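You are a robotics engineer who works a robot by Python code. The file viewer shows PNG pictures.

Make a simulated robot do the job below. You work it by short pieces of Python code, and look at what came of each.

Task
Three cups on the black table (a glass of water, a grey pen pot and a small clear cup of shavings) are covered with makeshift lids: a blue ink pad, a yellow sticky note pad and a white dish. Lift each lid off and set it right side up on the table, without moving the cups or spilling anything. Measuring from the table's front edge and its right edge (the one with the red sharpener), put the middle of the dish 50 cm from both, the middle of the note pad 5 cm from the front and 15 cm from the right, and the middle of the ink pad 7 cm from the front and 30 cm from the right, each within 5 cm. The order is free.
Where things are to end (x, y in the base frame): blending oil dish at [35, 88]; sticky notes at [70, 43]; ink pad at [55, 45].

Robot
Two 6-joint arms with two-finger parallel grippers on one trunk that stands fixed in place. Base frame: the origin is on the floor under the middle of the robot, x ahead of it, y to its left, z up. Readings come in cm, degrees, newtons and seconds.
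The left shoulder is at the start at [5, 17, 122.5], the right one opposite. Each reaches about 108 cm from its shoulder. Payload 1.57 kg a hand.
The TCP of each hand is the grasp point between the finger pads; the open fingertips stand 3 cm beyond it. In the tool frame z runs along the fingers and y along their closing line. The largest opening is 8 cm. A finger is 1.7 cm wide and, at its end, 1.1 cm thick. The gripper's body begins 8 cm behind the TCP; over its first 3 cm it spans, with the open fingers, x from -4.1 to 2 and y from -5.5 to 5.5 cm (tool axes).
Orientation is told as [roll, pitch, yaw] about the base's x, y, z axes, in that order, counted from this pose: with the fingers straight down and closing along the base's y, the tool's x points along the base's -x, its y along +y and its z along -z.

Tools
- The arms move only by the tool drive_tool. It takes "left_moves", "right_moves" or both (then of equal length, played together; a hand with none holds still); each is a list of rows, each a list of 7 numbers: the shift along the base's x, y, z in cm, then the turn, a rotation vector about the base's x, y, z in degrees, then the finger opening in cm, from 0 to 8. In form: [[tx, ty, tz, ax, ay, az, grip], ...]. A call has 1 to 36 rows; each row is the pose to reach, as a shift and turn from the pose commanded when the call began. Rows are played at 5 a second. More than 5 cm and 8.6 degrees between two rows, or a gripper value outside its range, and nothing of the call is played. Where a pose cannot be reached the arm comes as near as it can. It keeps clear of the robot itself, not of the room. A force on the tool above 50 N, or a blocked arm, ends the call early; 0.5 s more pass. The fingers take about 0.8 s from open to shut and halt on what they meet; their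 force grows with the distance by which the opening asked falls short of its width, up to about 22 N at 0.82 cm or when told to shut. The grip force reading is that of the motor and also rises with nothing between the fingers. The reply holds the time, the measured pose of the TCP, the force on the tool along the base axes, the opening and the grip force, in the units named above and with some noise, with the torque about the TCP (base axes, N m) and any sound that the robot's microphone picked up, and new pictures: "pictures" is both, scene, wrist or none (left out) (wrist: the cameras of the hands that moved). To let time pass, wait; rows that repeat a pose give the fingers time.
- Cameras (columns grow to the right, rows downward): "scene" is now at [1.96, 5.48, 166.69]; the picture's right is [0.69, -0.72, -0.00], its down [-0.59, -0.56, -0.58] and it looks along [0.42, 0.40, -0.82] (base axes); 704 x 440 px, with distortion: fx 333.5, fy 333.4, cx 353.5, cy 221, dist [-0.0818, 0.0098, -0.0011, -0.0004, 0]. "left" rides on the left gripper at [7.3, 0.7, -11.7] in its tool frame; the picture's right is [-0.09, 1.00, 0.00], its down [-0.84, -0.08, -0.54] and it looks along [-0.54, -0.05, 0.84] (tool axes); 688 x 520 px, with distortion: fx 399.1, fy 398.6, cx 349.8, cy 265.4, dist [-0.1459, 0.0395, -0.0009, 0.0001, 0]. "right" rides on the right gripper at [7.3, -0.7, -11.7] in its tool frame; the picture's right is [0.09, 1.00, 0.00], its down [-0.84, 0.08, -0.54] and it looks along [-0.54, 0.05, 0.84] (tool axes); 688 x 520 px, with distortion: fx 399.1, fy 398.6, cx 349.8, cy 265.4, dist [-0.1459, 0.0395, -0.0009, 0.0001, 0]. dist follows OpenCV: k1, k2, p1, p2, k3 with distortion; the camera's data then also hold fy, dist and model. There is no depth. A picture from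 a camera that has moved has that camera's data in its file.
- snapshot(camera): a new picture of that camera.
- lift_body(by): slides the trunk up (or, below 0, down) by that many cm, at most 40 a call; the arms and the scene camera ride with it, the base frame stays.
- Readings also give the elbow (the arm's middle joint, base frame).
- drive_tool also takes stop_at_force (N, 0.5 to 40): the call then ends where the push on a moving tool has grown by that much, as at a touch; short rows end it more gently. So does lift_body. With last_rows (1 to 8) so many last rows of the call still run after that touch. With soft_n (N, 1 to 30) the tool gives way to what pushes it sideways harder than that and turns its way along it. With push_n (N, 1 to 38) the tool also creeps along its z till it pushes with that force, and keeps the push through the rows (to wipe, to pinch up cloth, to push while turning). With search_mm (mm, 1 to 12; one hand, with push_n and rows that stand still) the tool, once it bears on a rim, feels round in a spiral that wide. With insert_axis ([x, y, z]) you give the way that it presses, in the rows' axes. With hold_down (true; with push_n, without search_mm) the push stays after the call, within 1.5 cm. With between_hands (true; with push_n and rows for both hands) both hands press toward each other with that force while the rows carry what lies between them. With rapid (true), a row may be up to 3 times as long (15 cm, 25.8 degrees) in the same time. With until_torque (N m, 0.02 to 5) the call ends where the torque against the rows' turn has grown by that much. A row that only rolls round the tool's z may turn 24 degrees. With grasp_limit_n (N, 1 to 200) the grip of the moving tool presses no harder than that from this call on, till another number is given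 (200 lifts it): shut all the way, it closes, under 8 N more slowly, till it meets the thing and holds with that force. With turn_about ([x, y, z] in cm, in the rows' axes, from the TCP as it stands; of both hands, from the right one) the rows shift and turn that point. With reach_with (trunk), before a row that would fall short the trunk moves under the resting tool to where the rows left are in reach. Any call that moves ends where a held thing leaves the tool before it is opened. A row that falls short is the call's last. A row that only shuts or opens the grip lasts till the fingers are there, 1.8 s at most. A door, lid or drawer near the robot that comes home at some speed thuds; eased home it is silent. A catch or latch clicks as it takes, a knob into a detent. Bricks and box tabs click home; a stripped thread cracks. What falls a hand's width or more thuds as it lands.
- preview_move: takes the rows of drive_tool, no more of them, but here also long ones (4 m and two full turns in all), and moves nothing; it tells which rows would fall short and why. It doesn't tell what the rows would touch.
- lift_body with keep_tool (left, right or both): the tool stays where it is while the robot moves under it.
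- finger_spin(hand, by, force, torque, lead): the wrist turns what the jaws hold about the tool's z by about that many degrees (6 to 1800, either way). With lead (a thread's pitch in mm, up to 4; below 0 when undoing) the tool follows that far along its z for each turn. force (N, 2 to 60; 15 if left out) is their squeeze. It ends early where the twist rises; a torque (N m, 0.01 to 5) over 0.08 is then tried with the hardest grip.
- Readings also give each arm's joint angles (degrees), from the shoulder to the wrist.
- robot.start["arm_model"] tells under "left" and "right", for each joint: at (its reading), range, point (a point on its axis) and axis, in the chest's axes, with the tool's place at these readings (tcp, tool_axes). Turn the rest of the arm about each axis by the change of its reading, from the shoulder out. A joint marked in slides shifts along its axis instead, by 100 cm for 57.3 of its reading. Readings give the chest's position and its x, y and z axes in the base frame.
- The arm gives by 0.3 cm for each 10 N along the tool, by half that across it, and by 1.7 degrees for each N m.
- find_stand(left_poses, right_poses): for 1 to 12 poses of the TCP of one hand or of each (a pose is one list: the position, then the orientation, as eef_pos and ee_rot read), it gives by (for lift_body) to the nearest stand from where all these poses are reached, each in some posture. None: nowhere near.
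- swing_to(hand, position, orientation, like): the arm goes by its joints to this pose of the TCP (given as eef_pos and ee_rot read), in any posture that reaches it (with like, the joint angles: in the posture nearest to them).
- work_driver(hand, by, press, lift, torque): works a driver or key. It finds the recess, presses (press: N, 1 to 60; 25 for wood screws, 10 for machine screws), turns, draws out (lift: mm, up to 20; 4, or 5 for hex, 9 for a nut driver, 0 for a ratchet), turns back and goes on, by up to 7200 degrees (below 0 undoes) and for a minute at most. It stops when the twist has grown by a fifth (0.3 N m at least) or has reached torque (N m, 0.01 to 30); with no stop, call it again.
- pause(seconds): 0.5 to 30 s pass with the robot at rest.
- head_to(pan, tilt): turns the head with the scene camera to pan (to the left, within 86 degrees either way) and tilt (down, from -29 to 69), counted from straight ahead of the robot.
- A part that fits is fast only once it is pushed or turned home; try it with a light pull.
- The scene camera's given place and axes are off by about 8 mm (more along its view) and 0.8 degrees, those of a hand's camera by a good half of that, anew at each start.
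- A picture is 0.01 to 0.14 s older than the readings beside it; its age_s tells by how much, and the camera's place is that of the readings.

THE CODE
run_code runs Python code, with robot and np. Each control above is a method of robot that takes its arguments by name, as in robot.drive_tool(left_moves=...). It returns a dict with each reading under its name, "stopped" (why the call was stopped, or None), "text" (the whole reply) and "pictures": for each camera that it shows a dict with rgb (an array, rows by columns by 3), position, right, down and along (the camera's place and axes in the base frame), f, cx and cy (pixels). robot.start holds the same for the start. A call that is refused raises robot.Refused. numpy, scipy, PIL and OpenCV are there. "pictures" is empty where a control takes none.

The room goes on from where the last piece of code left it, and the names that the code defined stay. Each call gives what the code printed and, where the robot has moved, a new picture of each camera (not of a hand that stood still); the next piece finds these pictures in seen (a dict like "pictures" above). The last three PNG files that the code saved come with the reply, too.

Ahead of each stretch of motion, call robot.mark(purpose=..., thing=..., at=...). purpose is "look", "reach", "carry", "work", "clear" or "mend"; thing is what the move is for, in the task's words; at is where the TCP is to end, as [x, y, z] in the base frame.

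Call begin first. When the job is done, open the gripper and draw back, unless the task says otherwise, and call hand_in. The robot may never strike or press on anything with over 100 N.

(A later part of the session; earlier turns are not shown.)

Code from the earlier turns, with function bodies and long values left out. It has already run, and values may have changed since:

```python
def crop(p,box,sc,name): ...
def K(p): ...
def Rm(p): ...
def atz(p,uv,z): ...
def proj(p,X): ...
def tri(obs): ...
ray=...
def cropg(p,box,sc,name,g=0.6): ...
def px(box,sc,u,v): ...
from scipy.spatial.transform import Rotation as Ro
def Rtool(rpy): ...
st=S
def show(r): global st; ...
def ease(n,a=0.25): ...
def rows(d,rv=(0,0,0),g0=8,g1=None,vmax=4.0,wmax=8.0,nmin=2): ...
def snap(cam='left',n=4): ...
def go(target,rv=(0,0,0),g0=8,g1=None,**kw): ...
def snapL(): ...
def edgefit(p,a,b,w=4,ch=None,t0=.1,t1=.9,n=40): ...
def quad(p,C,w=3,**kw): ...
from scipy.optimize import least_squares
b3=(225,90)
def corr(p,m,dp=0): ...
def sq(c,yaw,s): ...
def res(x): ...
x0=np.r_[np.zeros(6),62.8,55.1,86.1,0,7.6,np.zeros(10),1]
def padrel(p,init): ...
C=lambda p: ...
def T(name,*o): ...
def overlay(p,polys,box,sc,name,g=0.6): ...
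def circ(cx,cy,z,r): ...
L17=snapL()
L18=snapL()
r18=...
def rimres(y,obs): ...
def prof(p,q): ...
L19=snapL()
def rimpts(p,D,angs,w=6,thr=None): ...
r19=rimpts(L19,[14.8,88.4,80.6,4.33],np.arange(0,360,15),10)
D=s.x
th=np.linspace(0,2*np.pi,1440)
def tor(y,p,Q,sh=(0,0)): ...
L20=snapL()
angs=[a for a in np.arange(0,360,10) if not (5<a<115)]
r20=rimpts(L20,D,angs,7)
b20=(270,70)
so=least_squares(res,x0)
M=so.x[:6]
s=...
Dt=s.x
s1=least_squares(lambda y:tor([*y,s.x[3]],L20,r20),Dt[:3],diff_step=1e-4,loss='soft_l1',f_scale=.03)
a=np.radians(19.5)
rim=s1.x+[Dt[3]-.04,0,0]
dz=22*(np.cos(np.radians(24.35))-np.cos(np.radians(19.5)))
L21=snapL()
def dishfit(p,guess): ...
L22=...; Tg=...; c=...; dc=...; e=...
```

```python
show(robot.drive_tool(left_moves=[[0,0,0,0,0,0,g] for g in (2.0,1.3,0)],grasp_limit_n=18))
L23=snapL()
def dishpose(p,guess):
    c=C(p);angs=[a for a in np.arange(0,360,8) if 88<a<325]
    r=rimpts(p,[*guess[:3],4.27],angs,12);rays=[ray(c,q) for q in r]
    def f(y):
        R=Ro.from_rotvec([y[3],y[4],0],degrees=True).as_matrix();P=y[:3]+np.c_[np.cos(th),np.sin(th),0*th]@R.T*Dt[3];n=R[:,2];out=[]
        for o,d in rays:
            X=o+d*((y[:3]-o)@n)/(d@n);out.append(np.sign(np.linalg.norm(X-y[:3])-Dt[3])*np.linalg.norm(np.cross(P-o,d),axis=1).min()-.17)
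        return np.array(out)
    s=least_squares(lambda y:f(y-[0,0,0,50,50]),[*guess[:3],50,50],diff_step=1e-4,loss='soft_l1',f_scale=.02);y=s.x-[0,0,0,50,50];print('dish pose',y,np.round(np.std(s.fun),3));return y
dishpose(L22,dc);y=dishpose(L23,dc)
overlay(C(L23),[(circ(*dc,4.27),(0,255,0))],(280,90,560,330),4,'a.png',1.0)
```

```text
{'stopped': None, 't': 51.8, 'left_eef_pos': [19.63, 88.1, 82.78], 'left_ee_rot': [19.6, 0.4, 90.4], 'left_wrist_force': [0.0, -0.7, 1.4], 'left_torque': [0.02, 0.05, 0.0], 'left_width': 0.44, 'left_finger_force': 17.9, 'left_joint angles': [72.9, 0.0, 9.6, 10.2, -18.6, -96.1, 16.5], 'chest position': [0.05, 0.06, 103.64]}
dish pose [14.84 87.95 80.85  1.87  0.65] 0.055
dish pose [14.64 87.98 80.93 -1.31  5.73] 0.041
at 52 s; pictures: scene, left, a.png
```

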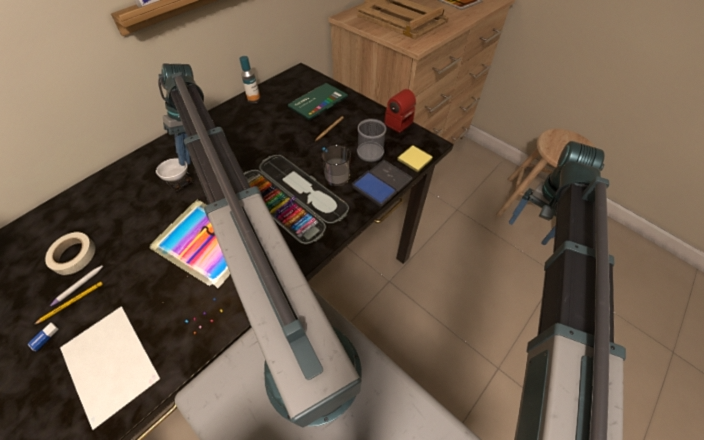

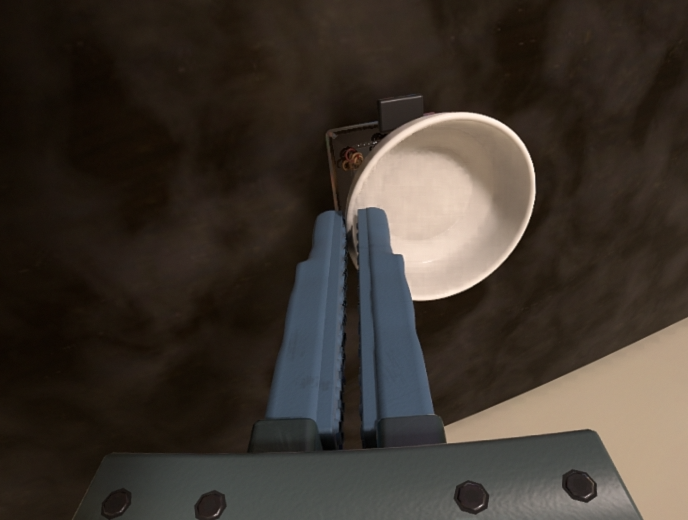

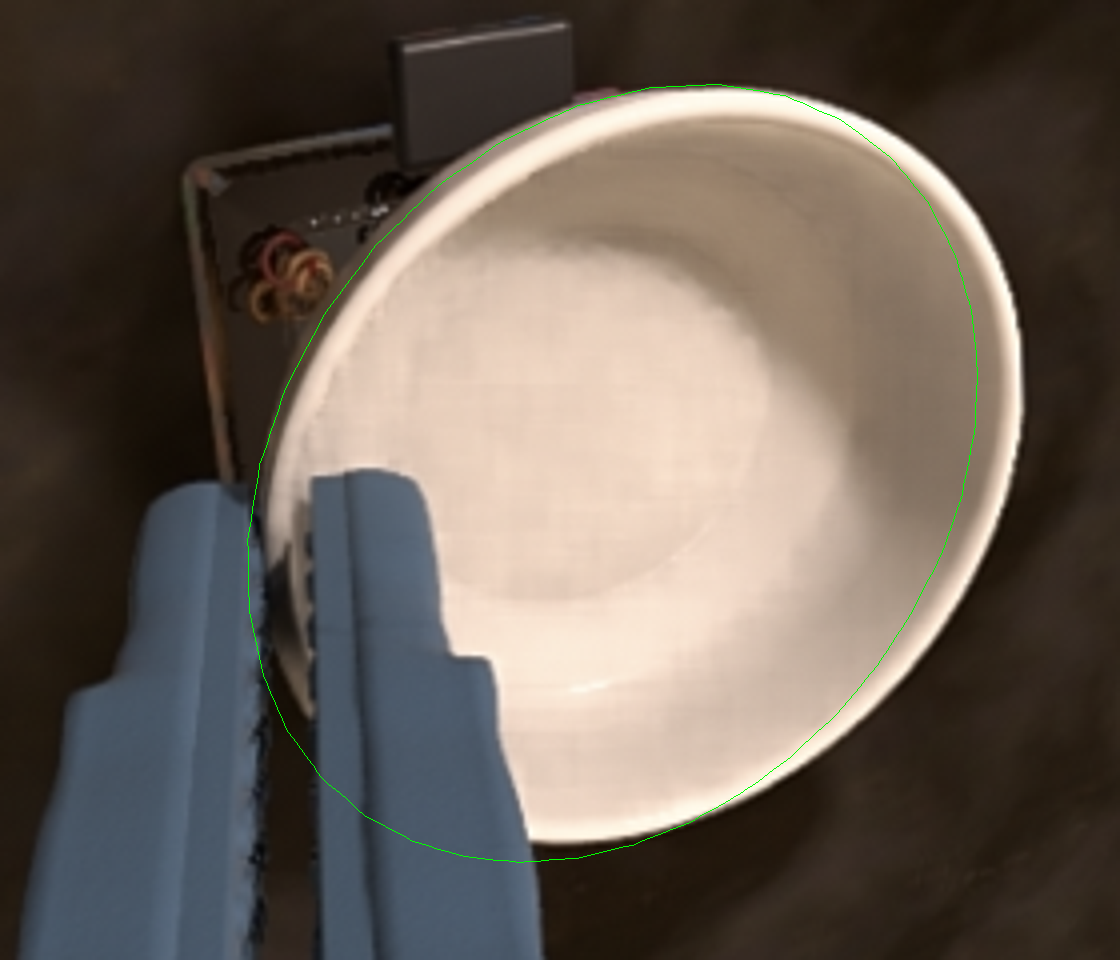

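```python
robot.mark(purpose='carry',thing='white dish',at=[39.5,88,79.4])
show(robot.lift_body(by=2.8))
L24=snapL();y=dishpose(L24,y[:3]+[0,0,2.8]);y=dishpose(L24,y[:3]+[0,0,.2])
c=C(L24);print(c['T'])
def tcirc(y,r): return y[:3]+np.array(circ(0,0,0,r))@Ro.from_rotvec([y[3],y[4],0],degrees=True).as_matrix().T
overlay(c,[(tcirc(y,4.09),(0,255,0))],(280,70,560,330),4,'a.png',1.0)
```

```text
{'stopped': None, 't': 52.7, 'left_eef_pos': [19.61, 88.01, 85.64], 'left_ee_rot': [19.5, 0.4, 90.5], 'left_wrist_force': [-0.3, 0.1, -0.6], 'left_torque': [-0.04, -0.08, 0.05], 'left_width': 0.41, 'left_finger_force': 17.0, 'left_joint angles': [72.9, 0.0, 9.5, 10.1, -18.5, -96.1, 16.5], 'chest position': [0.06, 0.24, 106.38]}
dish pose [14.74 87.7  83.77 -1.53  4.25] 0.037
dish pose [14.72 87.71 83.73 -1.33  4.23] 0.038
[19.56 87.8  85.64]
at 53 s; pictures: scene, right, left, a.png
```

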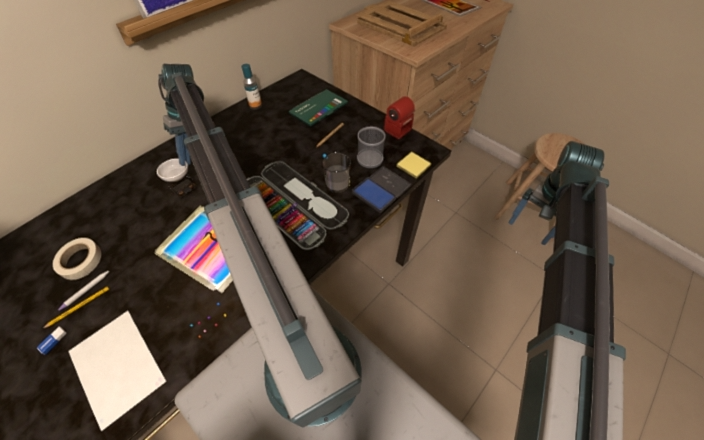

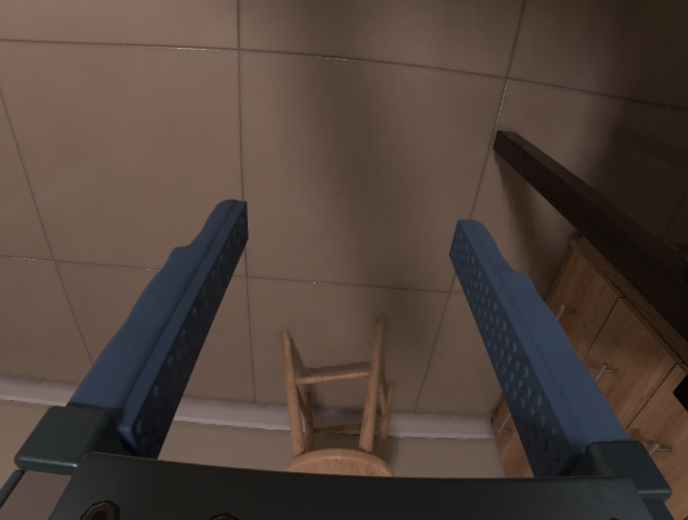

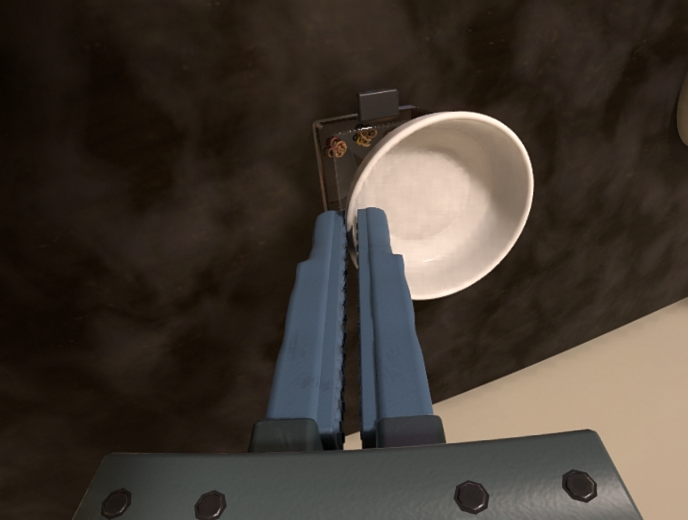

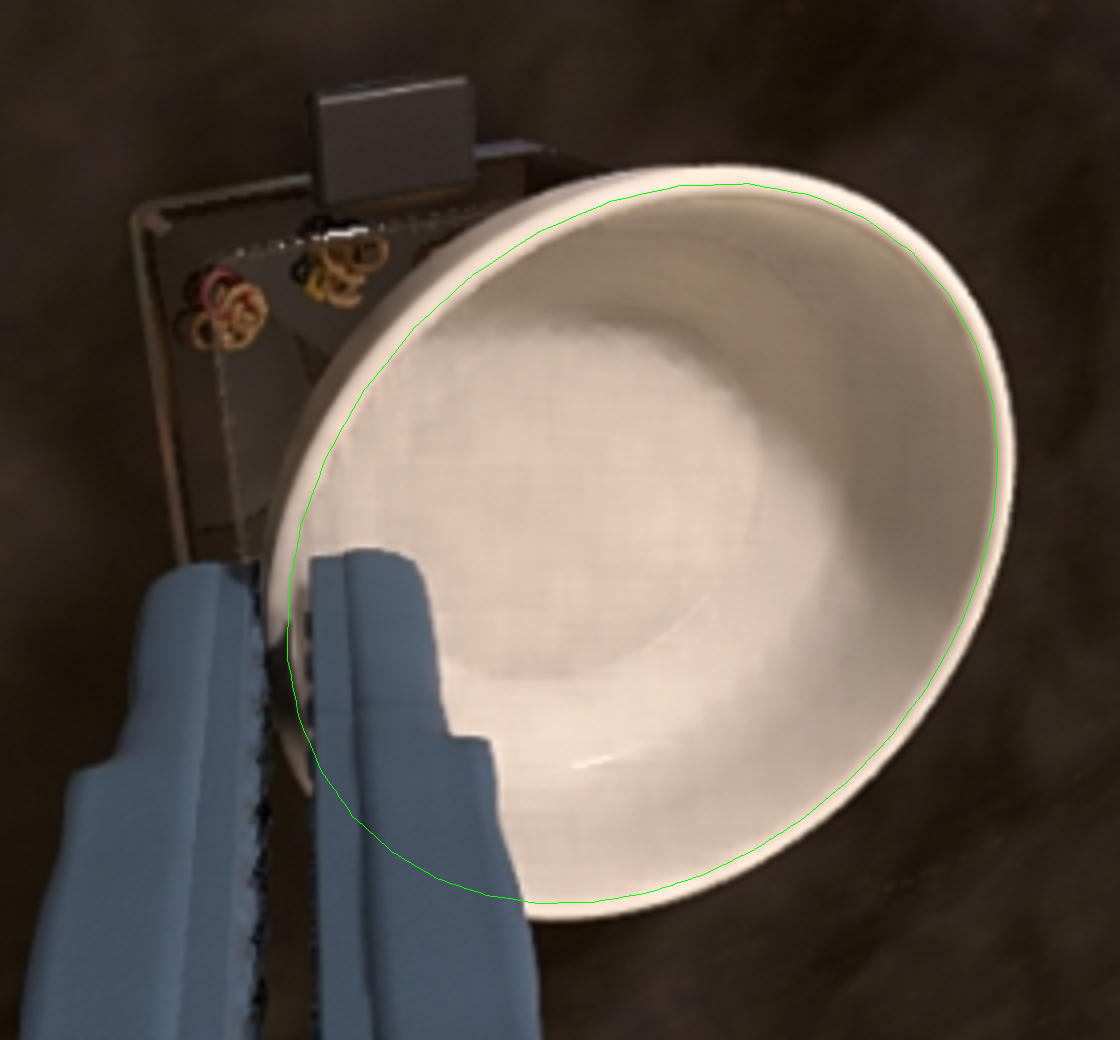

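```python
mv=rows([39.7-19.6,88.05-87.95,0],[1.0,-3.7,0],0,0,vmax=2.6)
Rt=c['Rt']
for r in mv: r[2]=float(22.0*((Ro.from_rotvec(r[3:6],degrees=True).as_matrix()@Rt)[2,2]-Rt[2,2]))
pv=robot.preview_move(left_moves=mv)['text'];print(len(mv),pv,mv[-1])
if 'every row' in pv:
    show(robot.drive_tool(left_moves=mv))
    L25=snapL();c=C(L25);y=dishpose(L25,c['T']+[-4.7,0,-2.1]);print(c['T'])
    if st['stopped'] is None and st['left_width']>.25 and abs(y[4])<4:
        show(robot.lift_body(by=-4.2))
        show(robot.lift_body(by=-2.0,stop_at_force=3))
        L26=snapL();c=C(L26);y=dishpose(L26,c['T']+[-4.7,0,-2.1])
```

```text
11 every row is in reach [20.1, 0.09999999999999432, -0.431521158202562, 1.0, -3.7, 0.0, 0.0]
{'stopped': None, 't': 55.2, 'left_eef_pos': [39.65, 88.11, 85.1], 'left_ee_rot': [15.8, -0.7, 90.5], 'left_wrist_force': [0.2, -0.4, -0.4], 'left_torque': [0.0, -0.04, -0.01], 'left_width': 0.41, 'left_finger_force': 17.3, 'left_joint angles': [60.2, 0.0, 11.6, 12.2, -14.0, -97.1, 29.4], 'chest position': [0.08, 0.24, 106.37]}
dish pose [34.92 88.14 82.86 -0.25  0.47] 0.039
[39.63 88.19 85.07]
{'stopped': None, 't': 56.3, 'left_eef_pos': [39.61, 88.05, 80.84], 'left_ee_rot': [15.8, -0.7, 90.4], 'left_wrist_force': [-0.1, 0.2, -0.9], 'left_torque': [-0.02, -0.05, -0.02], 'left_width': 0.41, 'left_finger_force': 17.2, 'left_joint angles': [60.2, 0.0, 11.6, 12.2, -14.0, -97.2, 29.4], 'chest position': [0.09, 0.09, 102.28]}
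{'stopped': 'the force on the tool changed by as much as was asked; the commanded pose is now the measured one', 't': 57.7, 'left_eef_pos': [39.64, 88.13, 80.02], 'left_ee_rot': [15.7, -0.7, 90.4], 'left_wrist_force': [0.6, 0.1, -0.7], 'left_torque': [-0.01, -0.05, 0.03], 'left_width': 0.4, 'left_finger_force': 17.6, 'left_joint angles': [60.2, 0.0, 11.6, 12.2, -14.0, -97.2, 29.4], 'chest position': [0.03, 0.1, 101.38]}
dish pose [34.95 87.98 78.05  0.35  0.66] 0.024
at 58 s; pictures: scene, right, left
```

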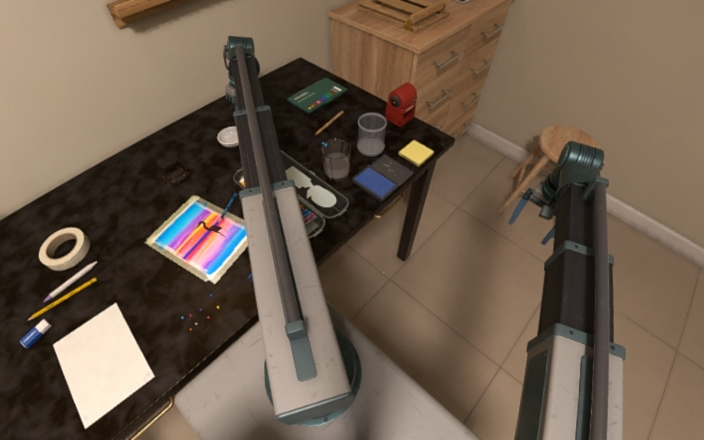

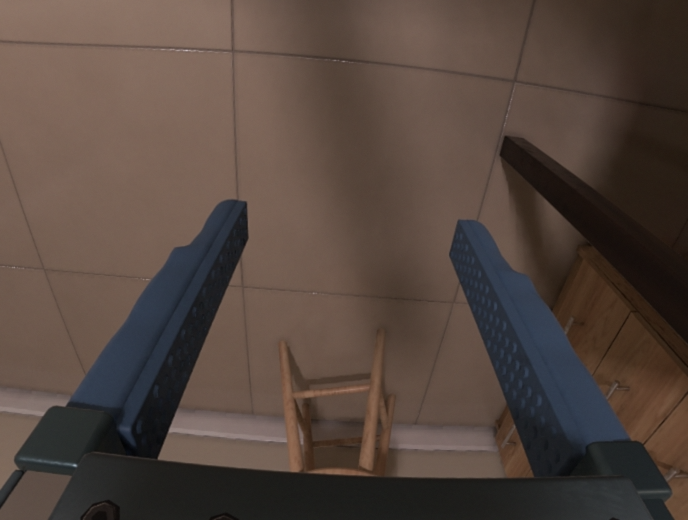

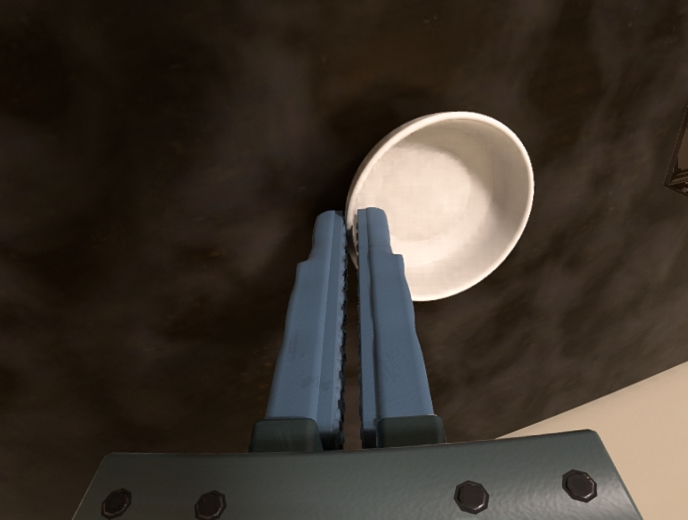

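```python
robot.mark(purpose='clear',thing='white dish',at=[39.6,88.1,96])
show(robot.drive_tool(left_moves=[[0,0,0,0,0,0,2.6]]))
if st['left_width']>2.2:
    show(robot.lift_body(by=16))
L27=snapL();S27=snap('scene',6)
r27=rimpts(L27,[35,88,77.9,4.27],np.arange(0,360,15),10)
s1=least_squares(lambda y:tor([*y,Dt[3]],L27,r27),[35,88,77.9],diff_step=1e-4,loss='soft_l1',f_scale=.03);print('dish',s1.x)
c=C(L17)
print('notes',np.mean([atz(c,q,76) for q in [(30,120),(127,102),(162,207),(73,218)]],0))
print('ink',np.mean([atz(c,q,z) for q,z in [((175,83),75.8),((404,56),76.6),((410,221),76.6),((217,233),75.8)]],0))
cropg(S27,(140,120,460,290),4,'a.png',0.6)
```

```text
{'stopped': None, 't': 58.7, 'left_eef_pos': [39.65, 88.11, 80.03], 'left_ee_rot': [15.7, -0.6, 90.4], 'left_wrist_force': [0.0, -0.3, 0.1], 'left_torque': [0.01, -0.01, -0.04], 'left_width': 2.62, 'left_finger_force': 0.0, 'left_joint angles': [60.2, 0.0, 11.6, 12.2, -13.9, -97.2, 29.4], 'chest position': [0.03, 0.08, 101.38]}
{'stopped': None, 't': 60.9, 'left_eef_pos': [39.68, 88.12, 96.04], 'left_ee_rot': [15.7, -0.6, 90.4], 'left_wrist_force': [0.1, 0.0, -0.1], 'left_torque': [0.02, 0.01, 0.0], 'left_width': 2.62, 'left_finger_force': 0.2, 'left_joint angles': [60.2, 0.0, 11.6, 12.2, -13.9, -97.2, 29.4], 'chest position': [0.11, 0.17, 117.56]}
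dish [35.06 88.04 77.86]
notes [69.71 42.84 76.  ]
ink [55.24 43.8  76.2 ]
at 61 s; pictures: scene, right, left, a.png
```

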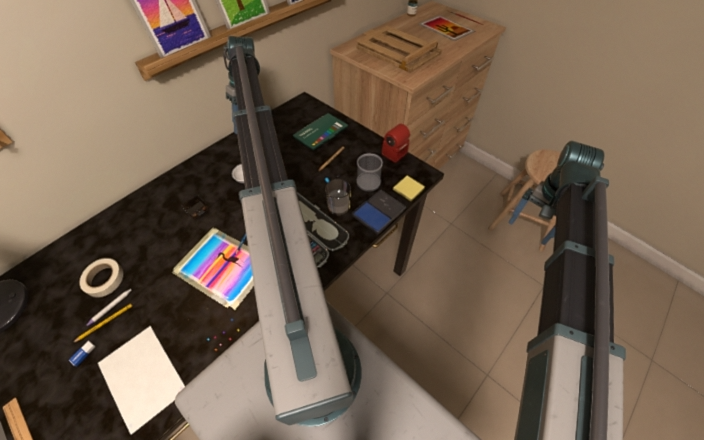

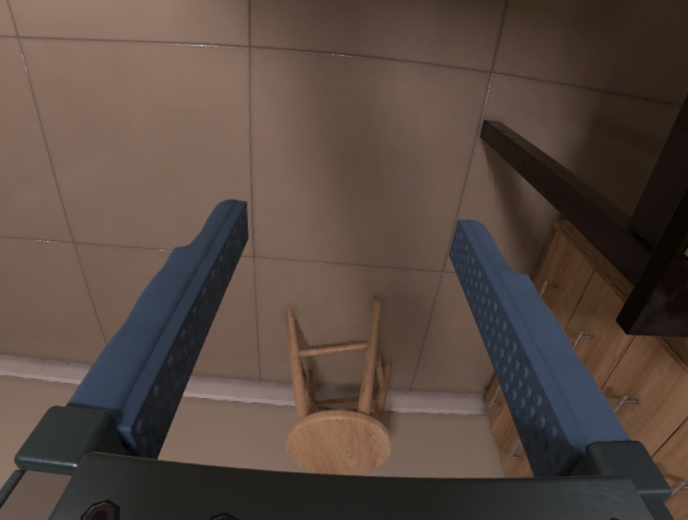

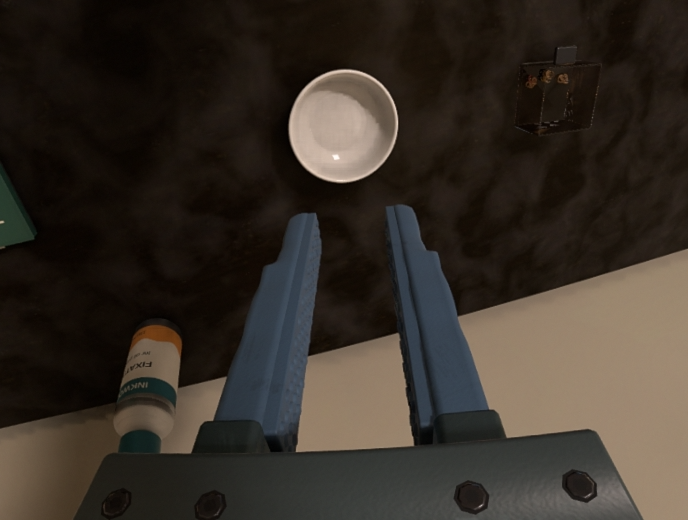

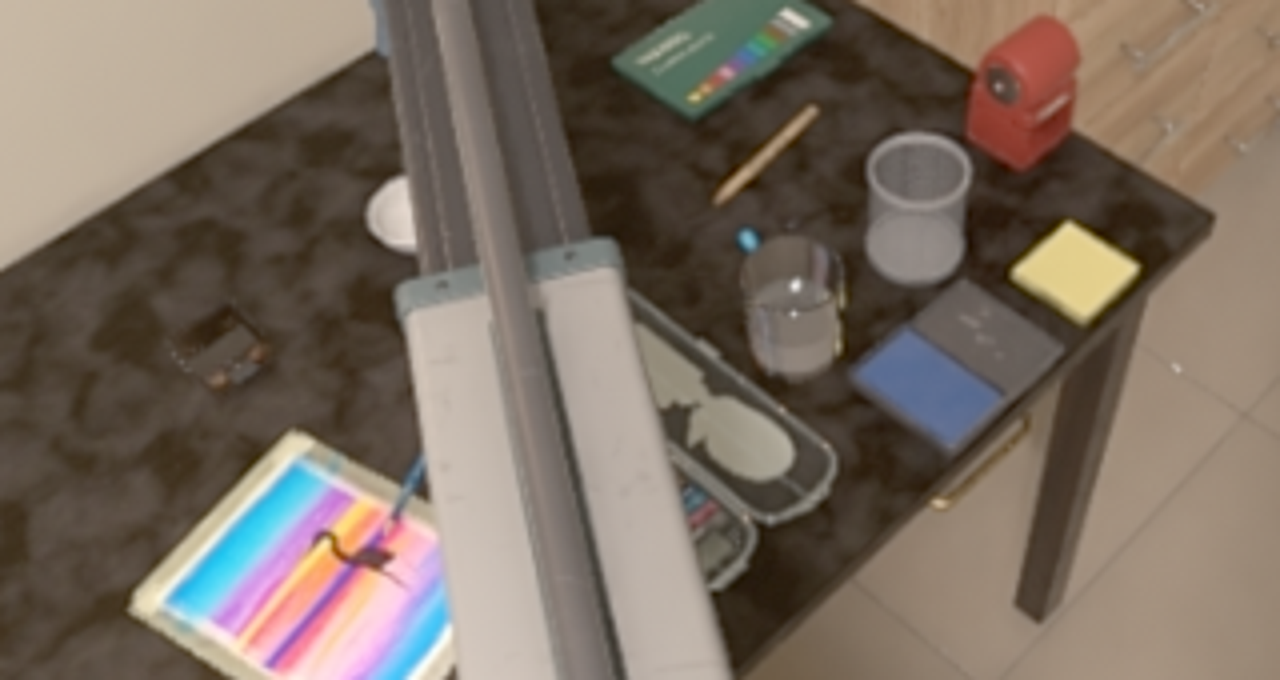

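```python
robot.mark(purpose='clear',thing='white dish',at=[33.7,73,95.2])
mv=rows([-6,-15,0],[0,-15.7,0],2.6,8,vmax=3)
Rt=C(L27)['Rt']
for r in mv:
    r[2]=float(22.0*((Ro.from_rotvec(r[3:6],degrees=True).as_matrix()@Rt)[2,2]-Rt[2,2]));r[6]=8.0
show(robot.drive_tool(left_moves=mv))
```

```text
{'stopped': None, 't': 63.0, 'left_eef_pos': [33.68, 73.1, 95.11], 'left_ee_rot': [-0.1, -0.4, 90.5], 'left_wrist_force': [-0.1, -0.2, 0.6], 'left_torque': [0.0, 0.04, 0.01], 'left_width': 7.96, 'left_finger_force': 0.0, 'left_joint angles': [62.9, 0.0, 6.2, 6.8, -0.2, -89.5, 27.6], 'chest position': [0.12, 0.23, 117.43]}
at 63 s; pictures: scene, left
```

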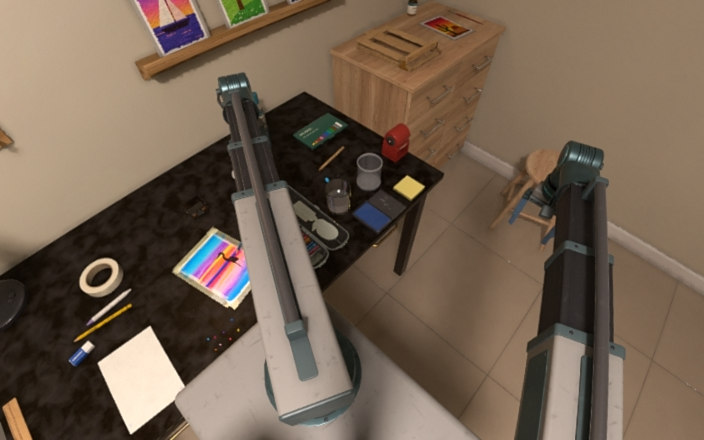

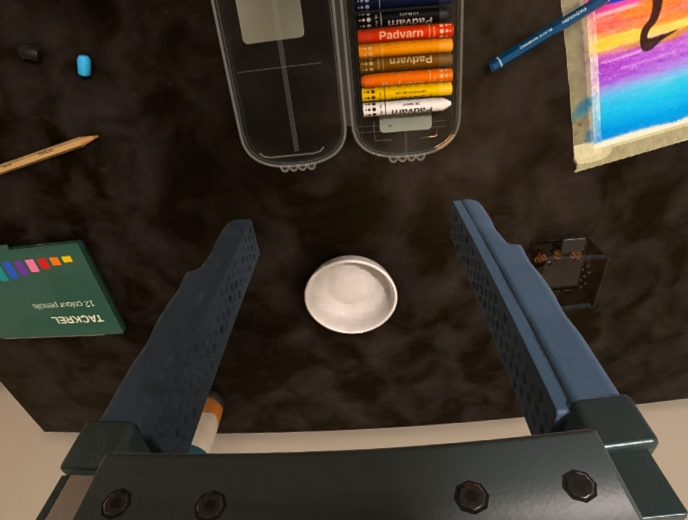

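Request:
hand_in()

```text
Handed in.
```

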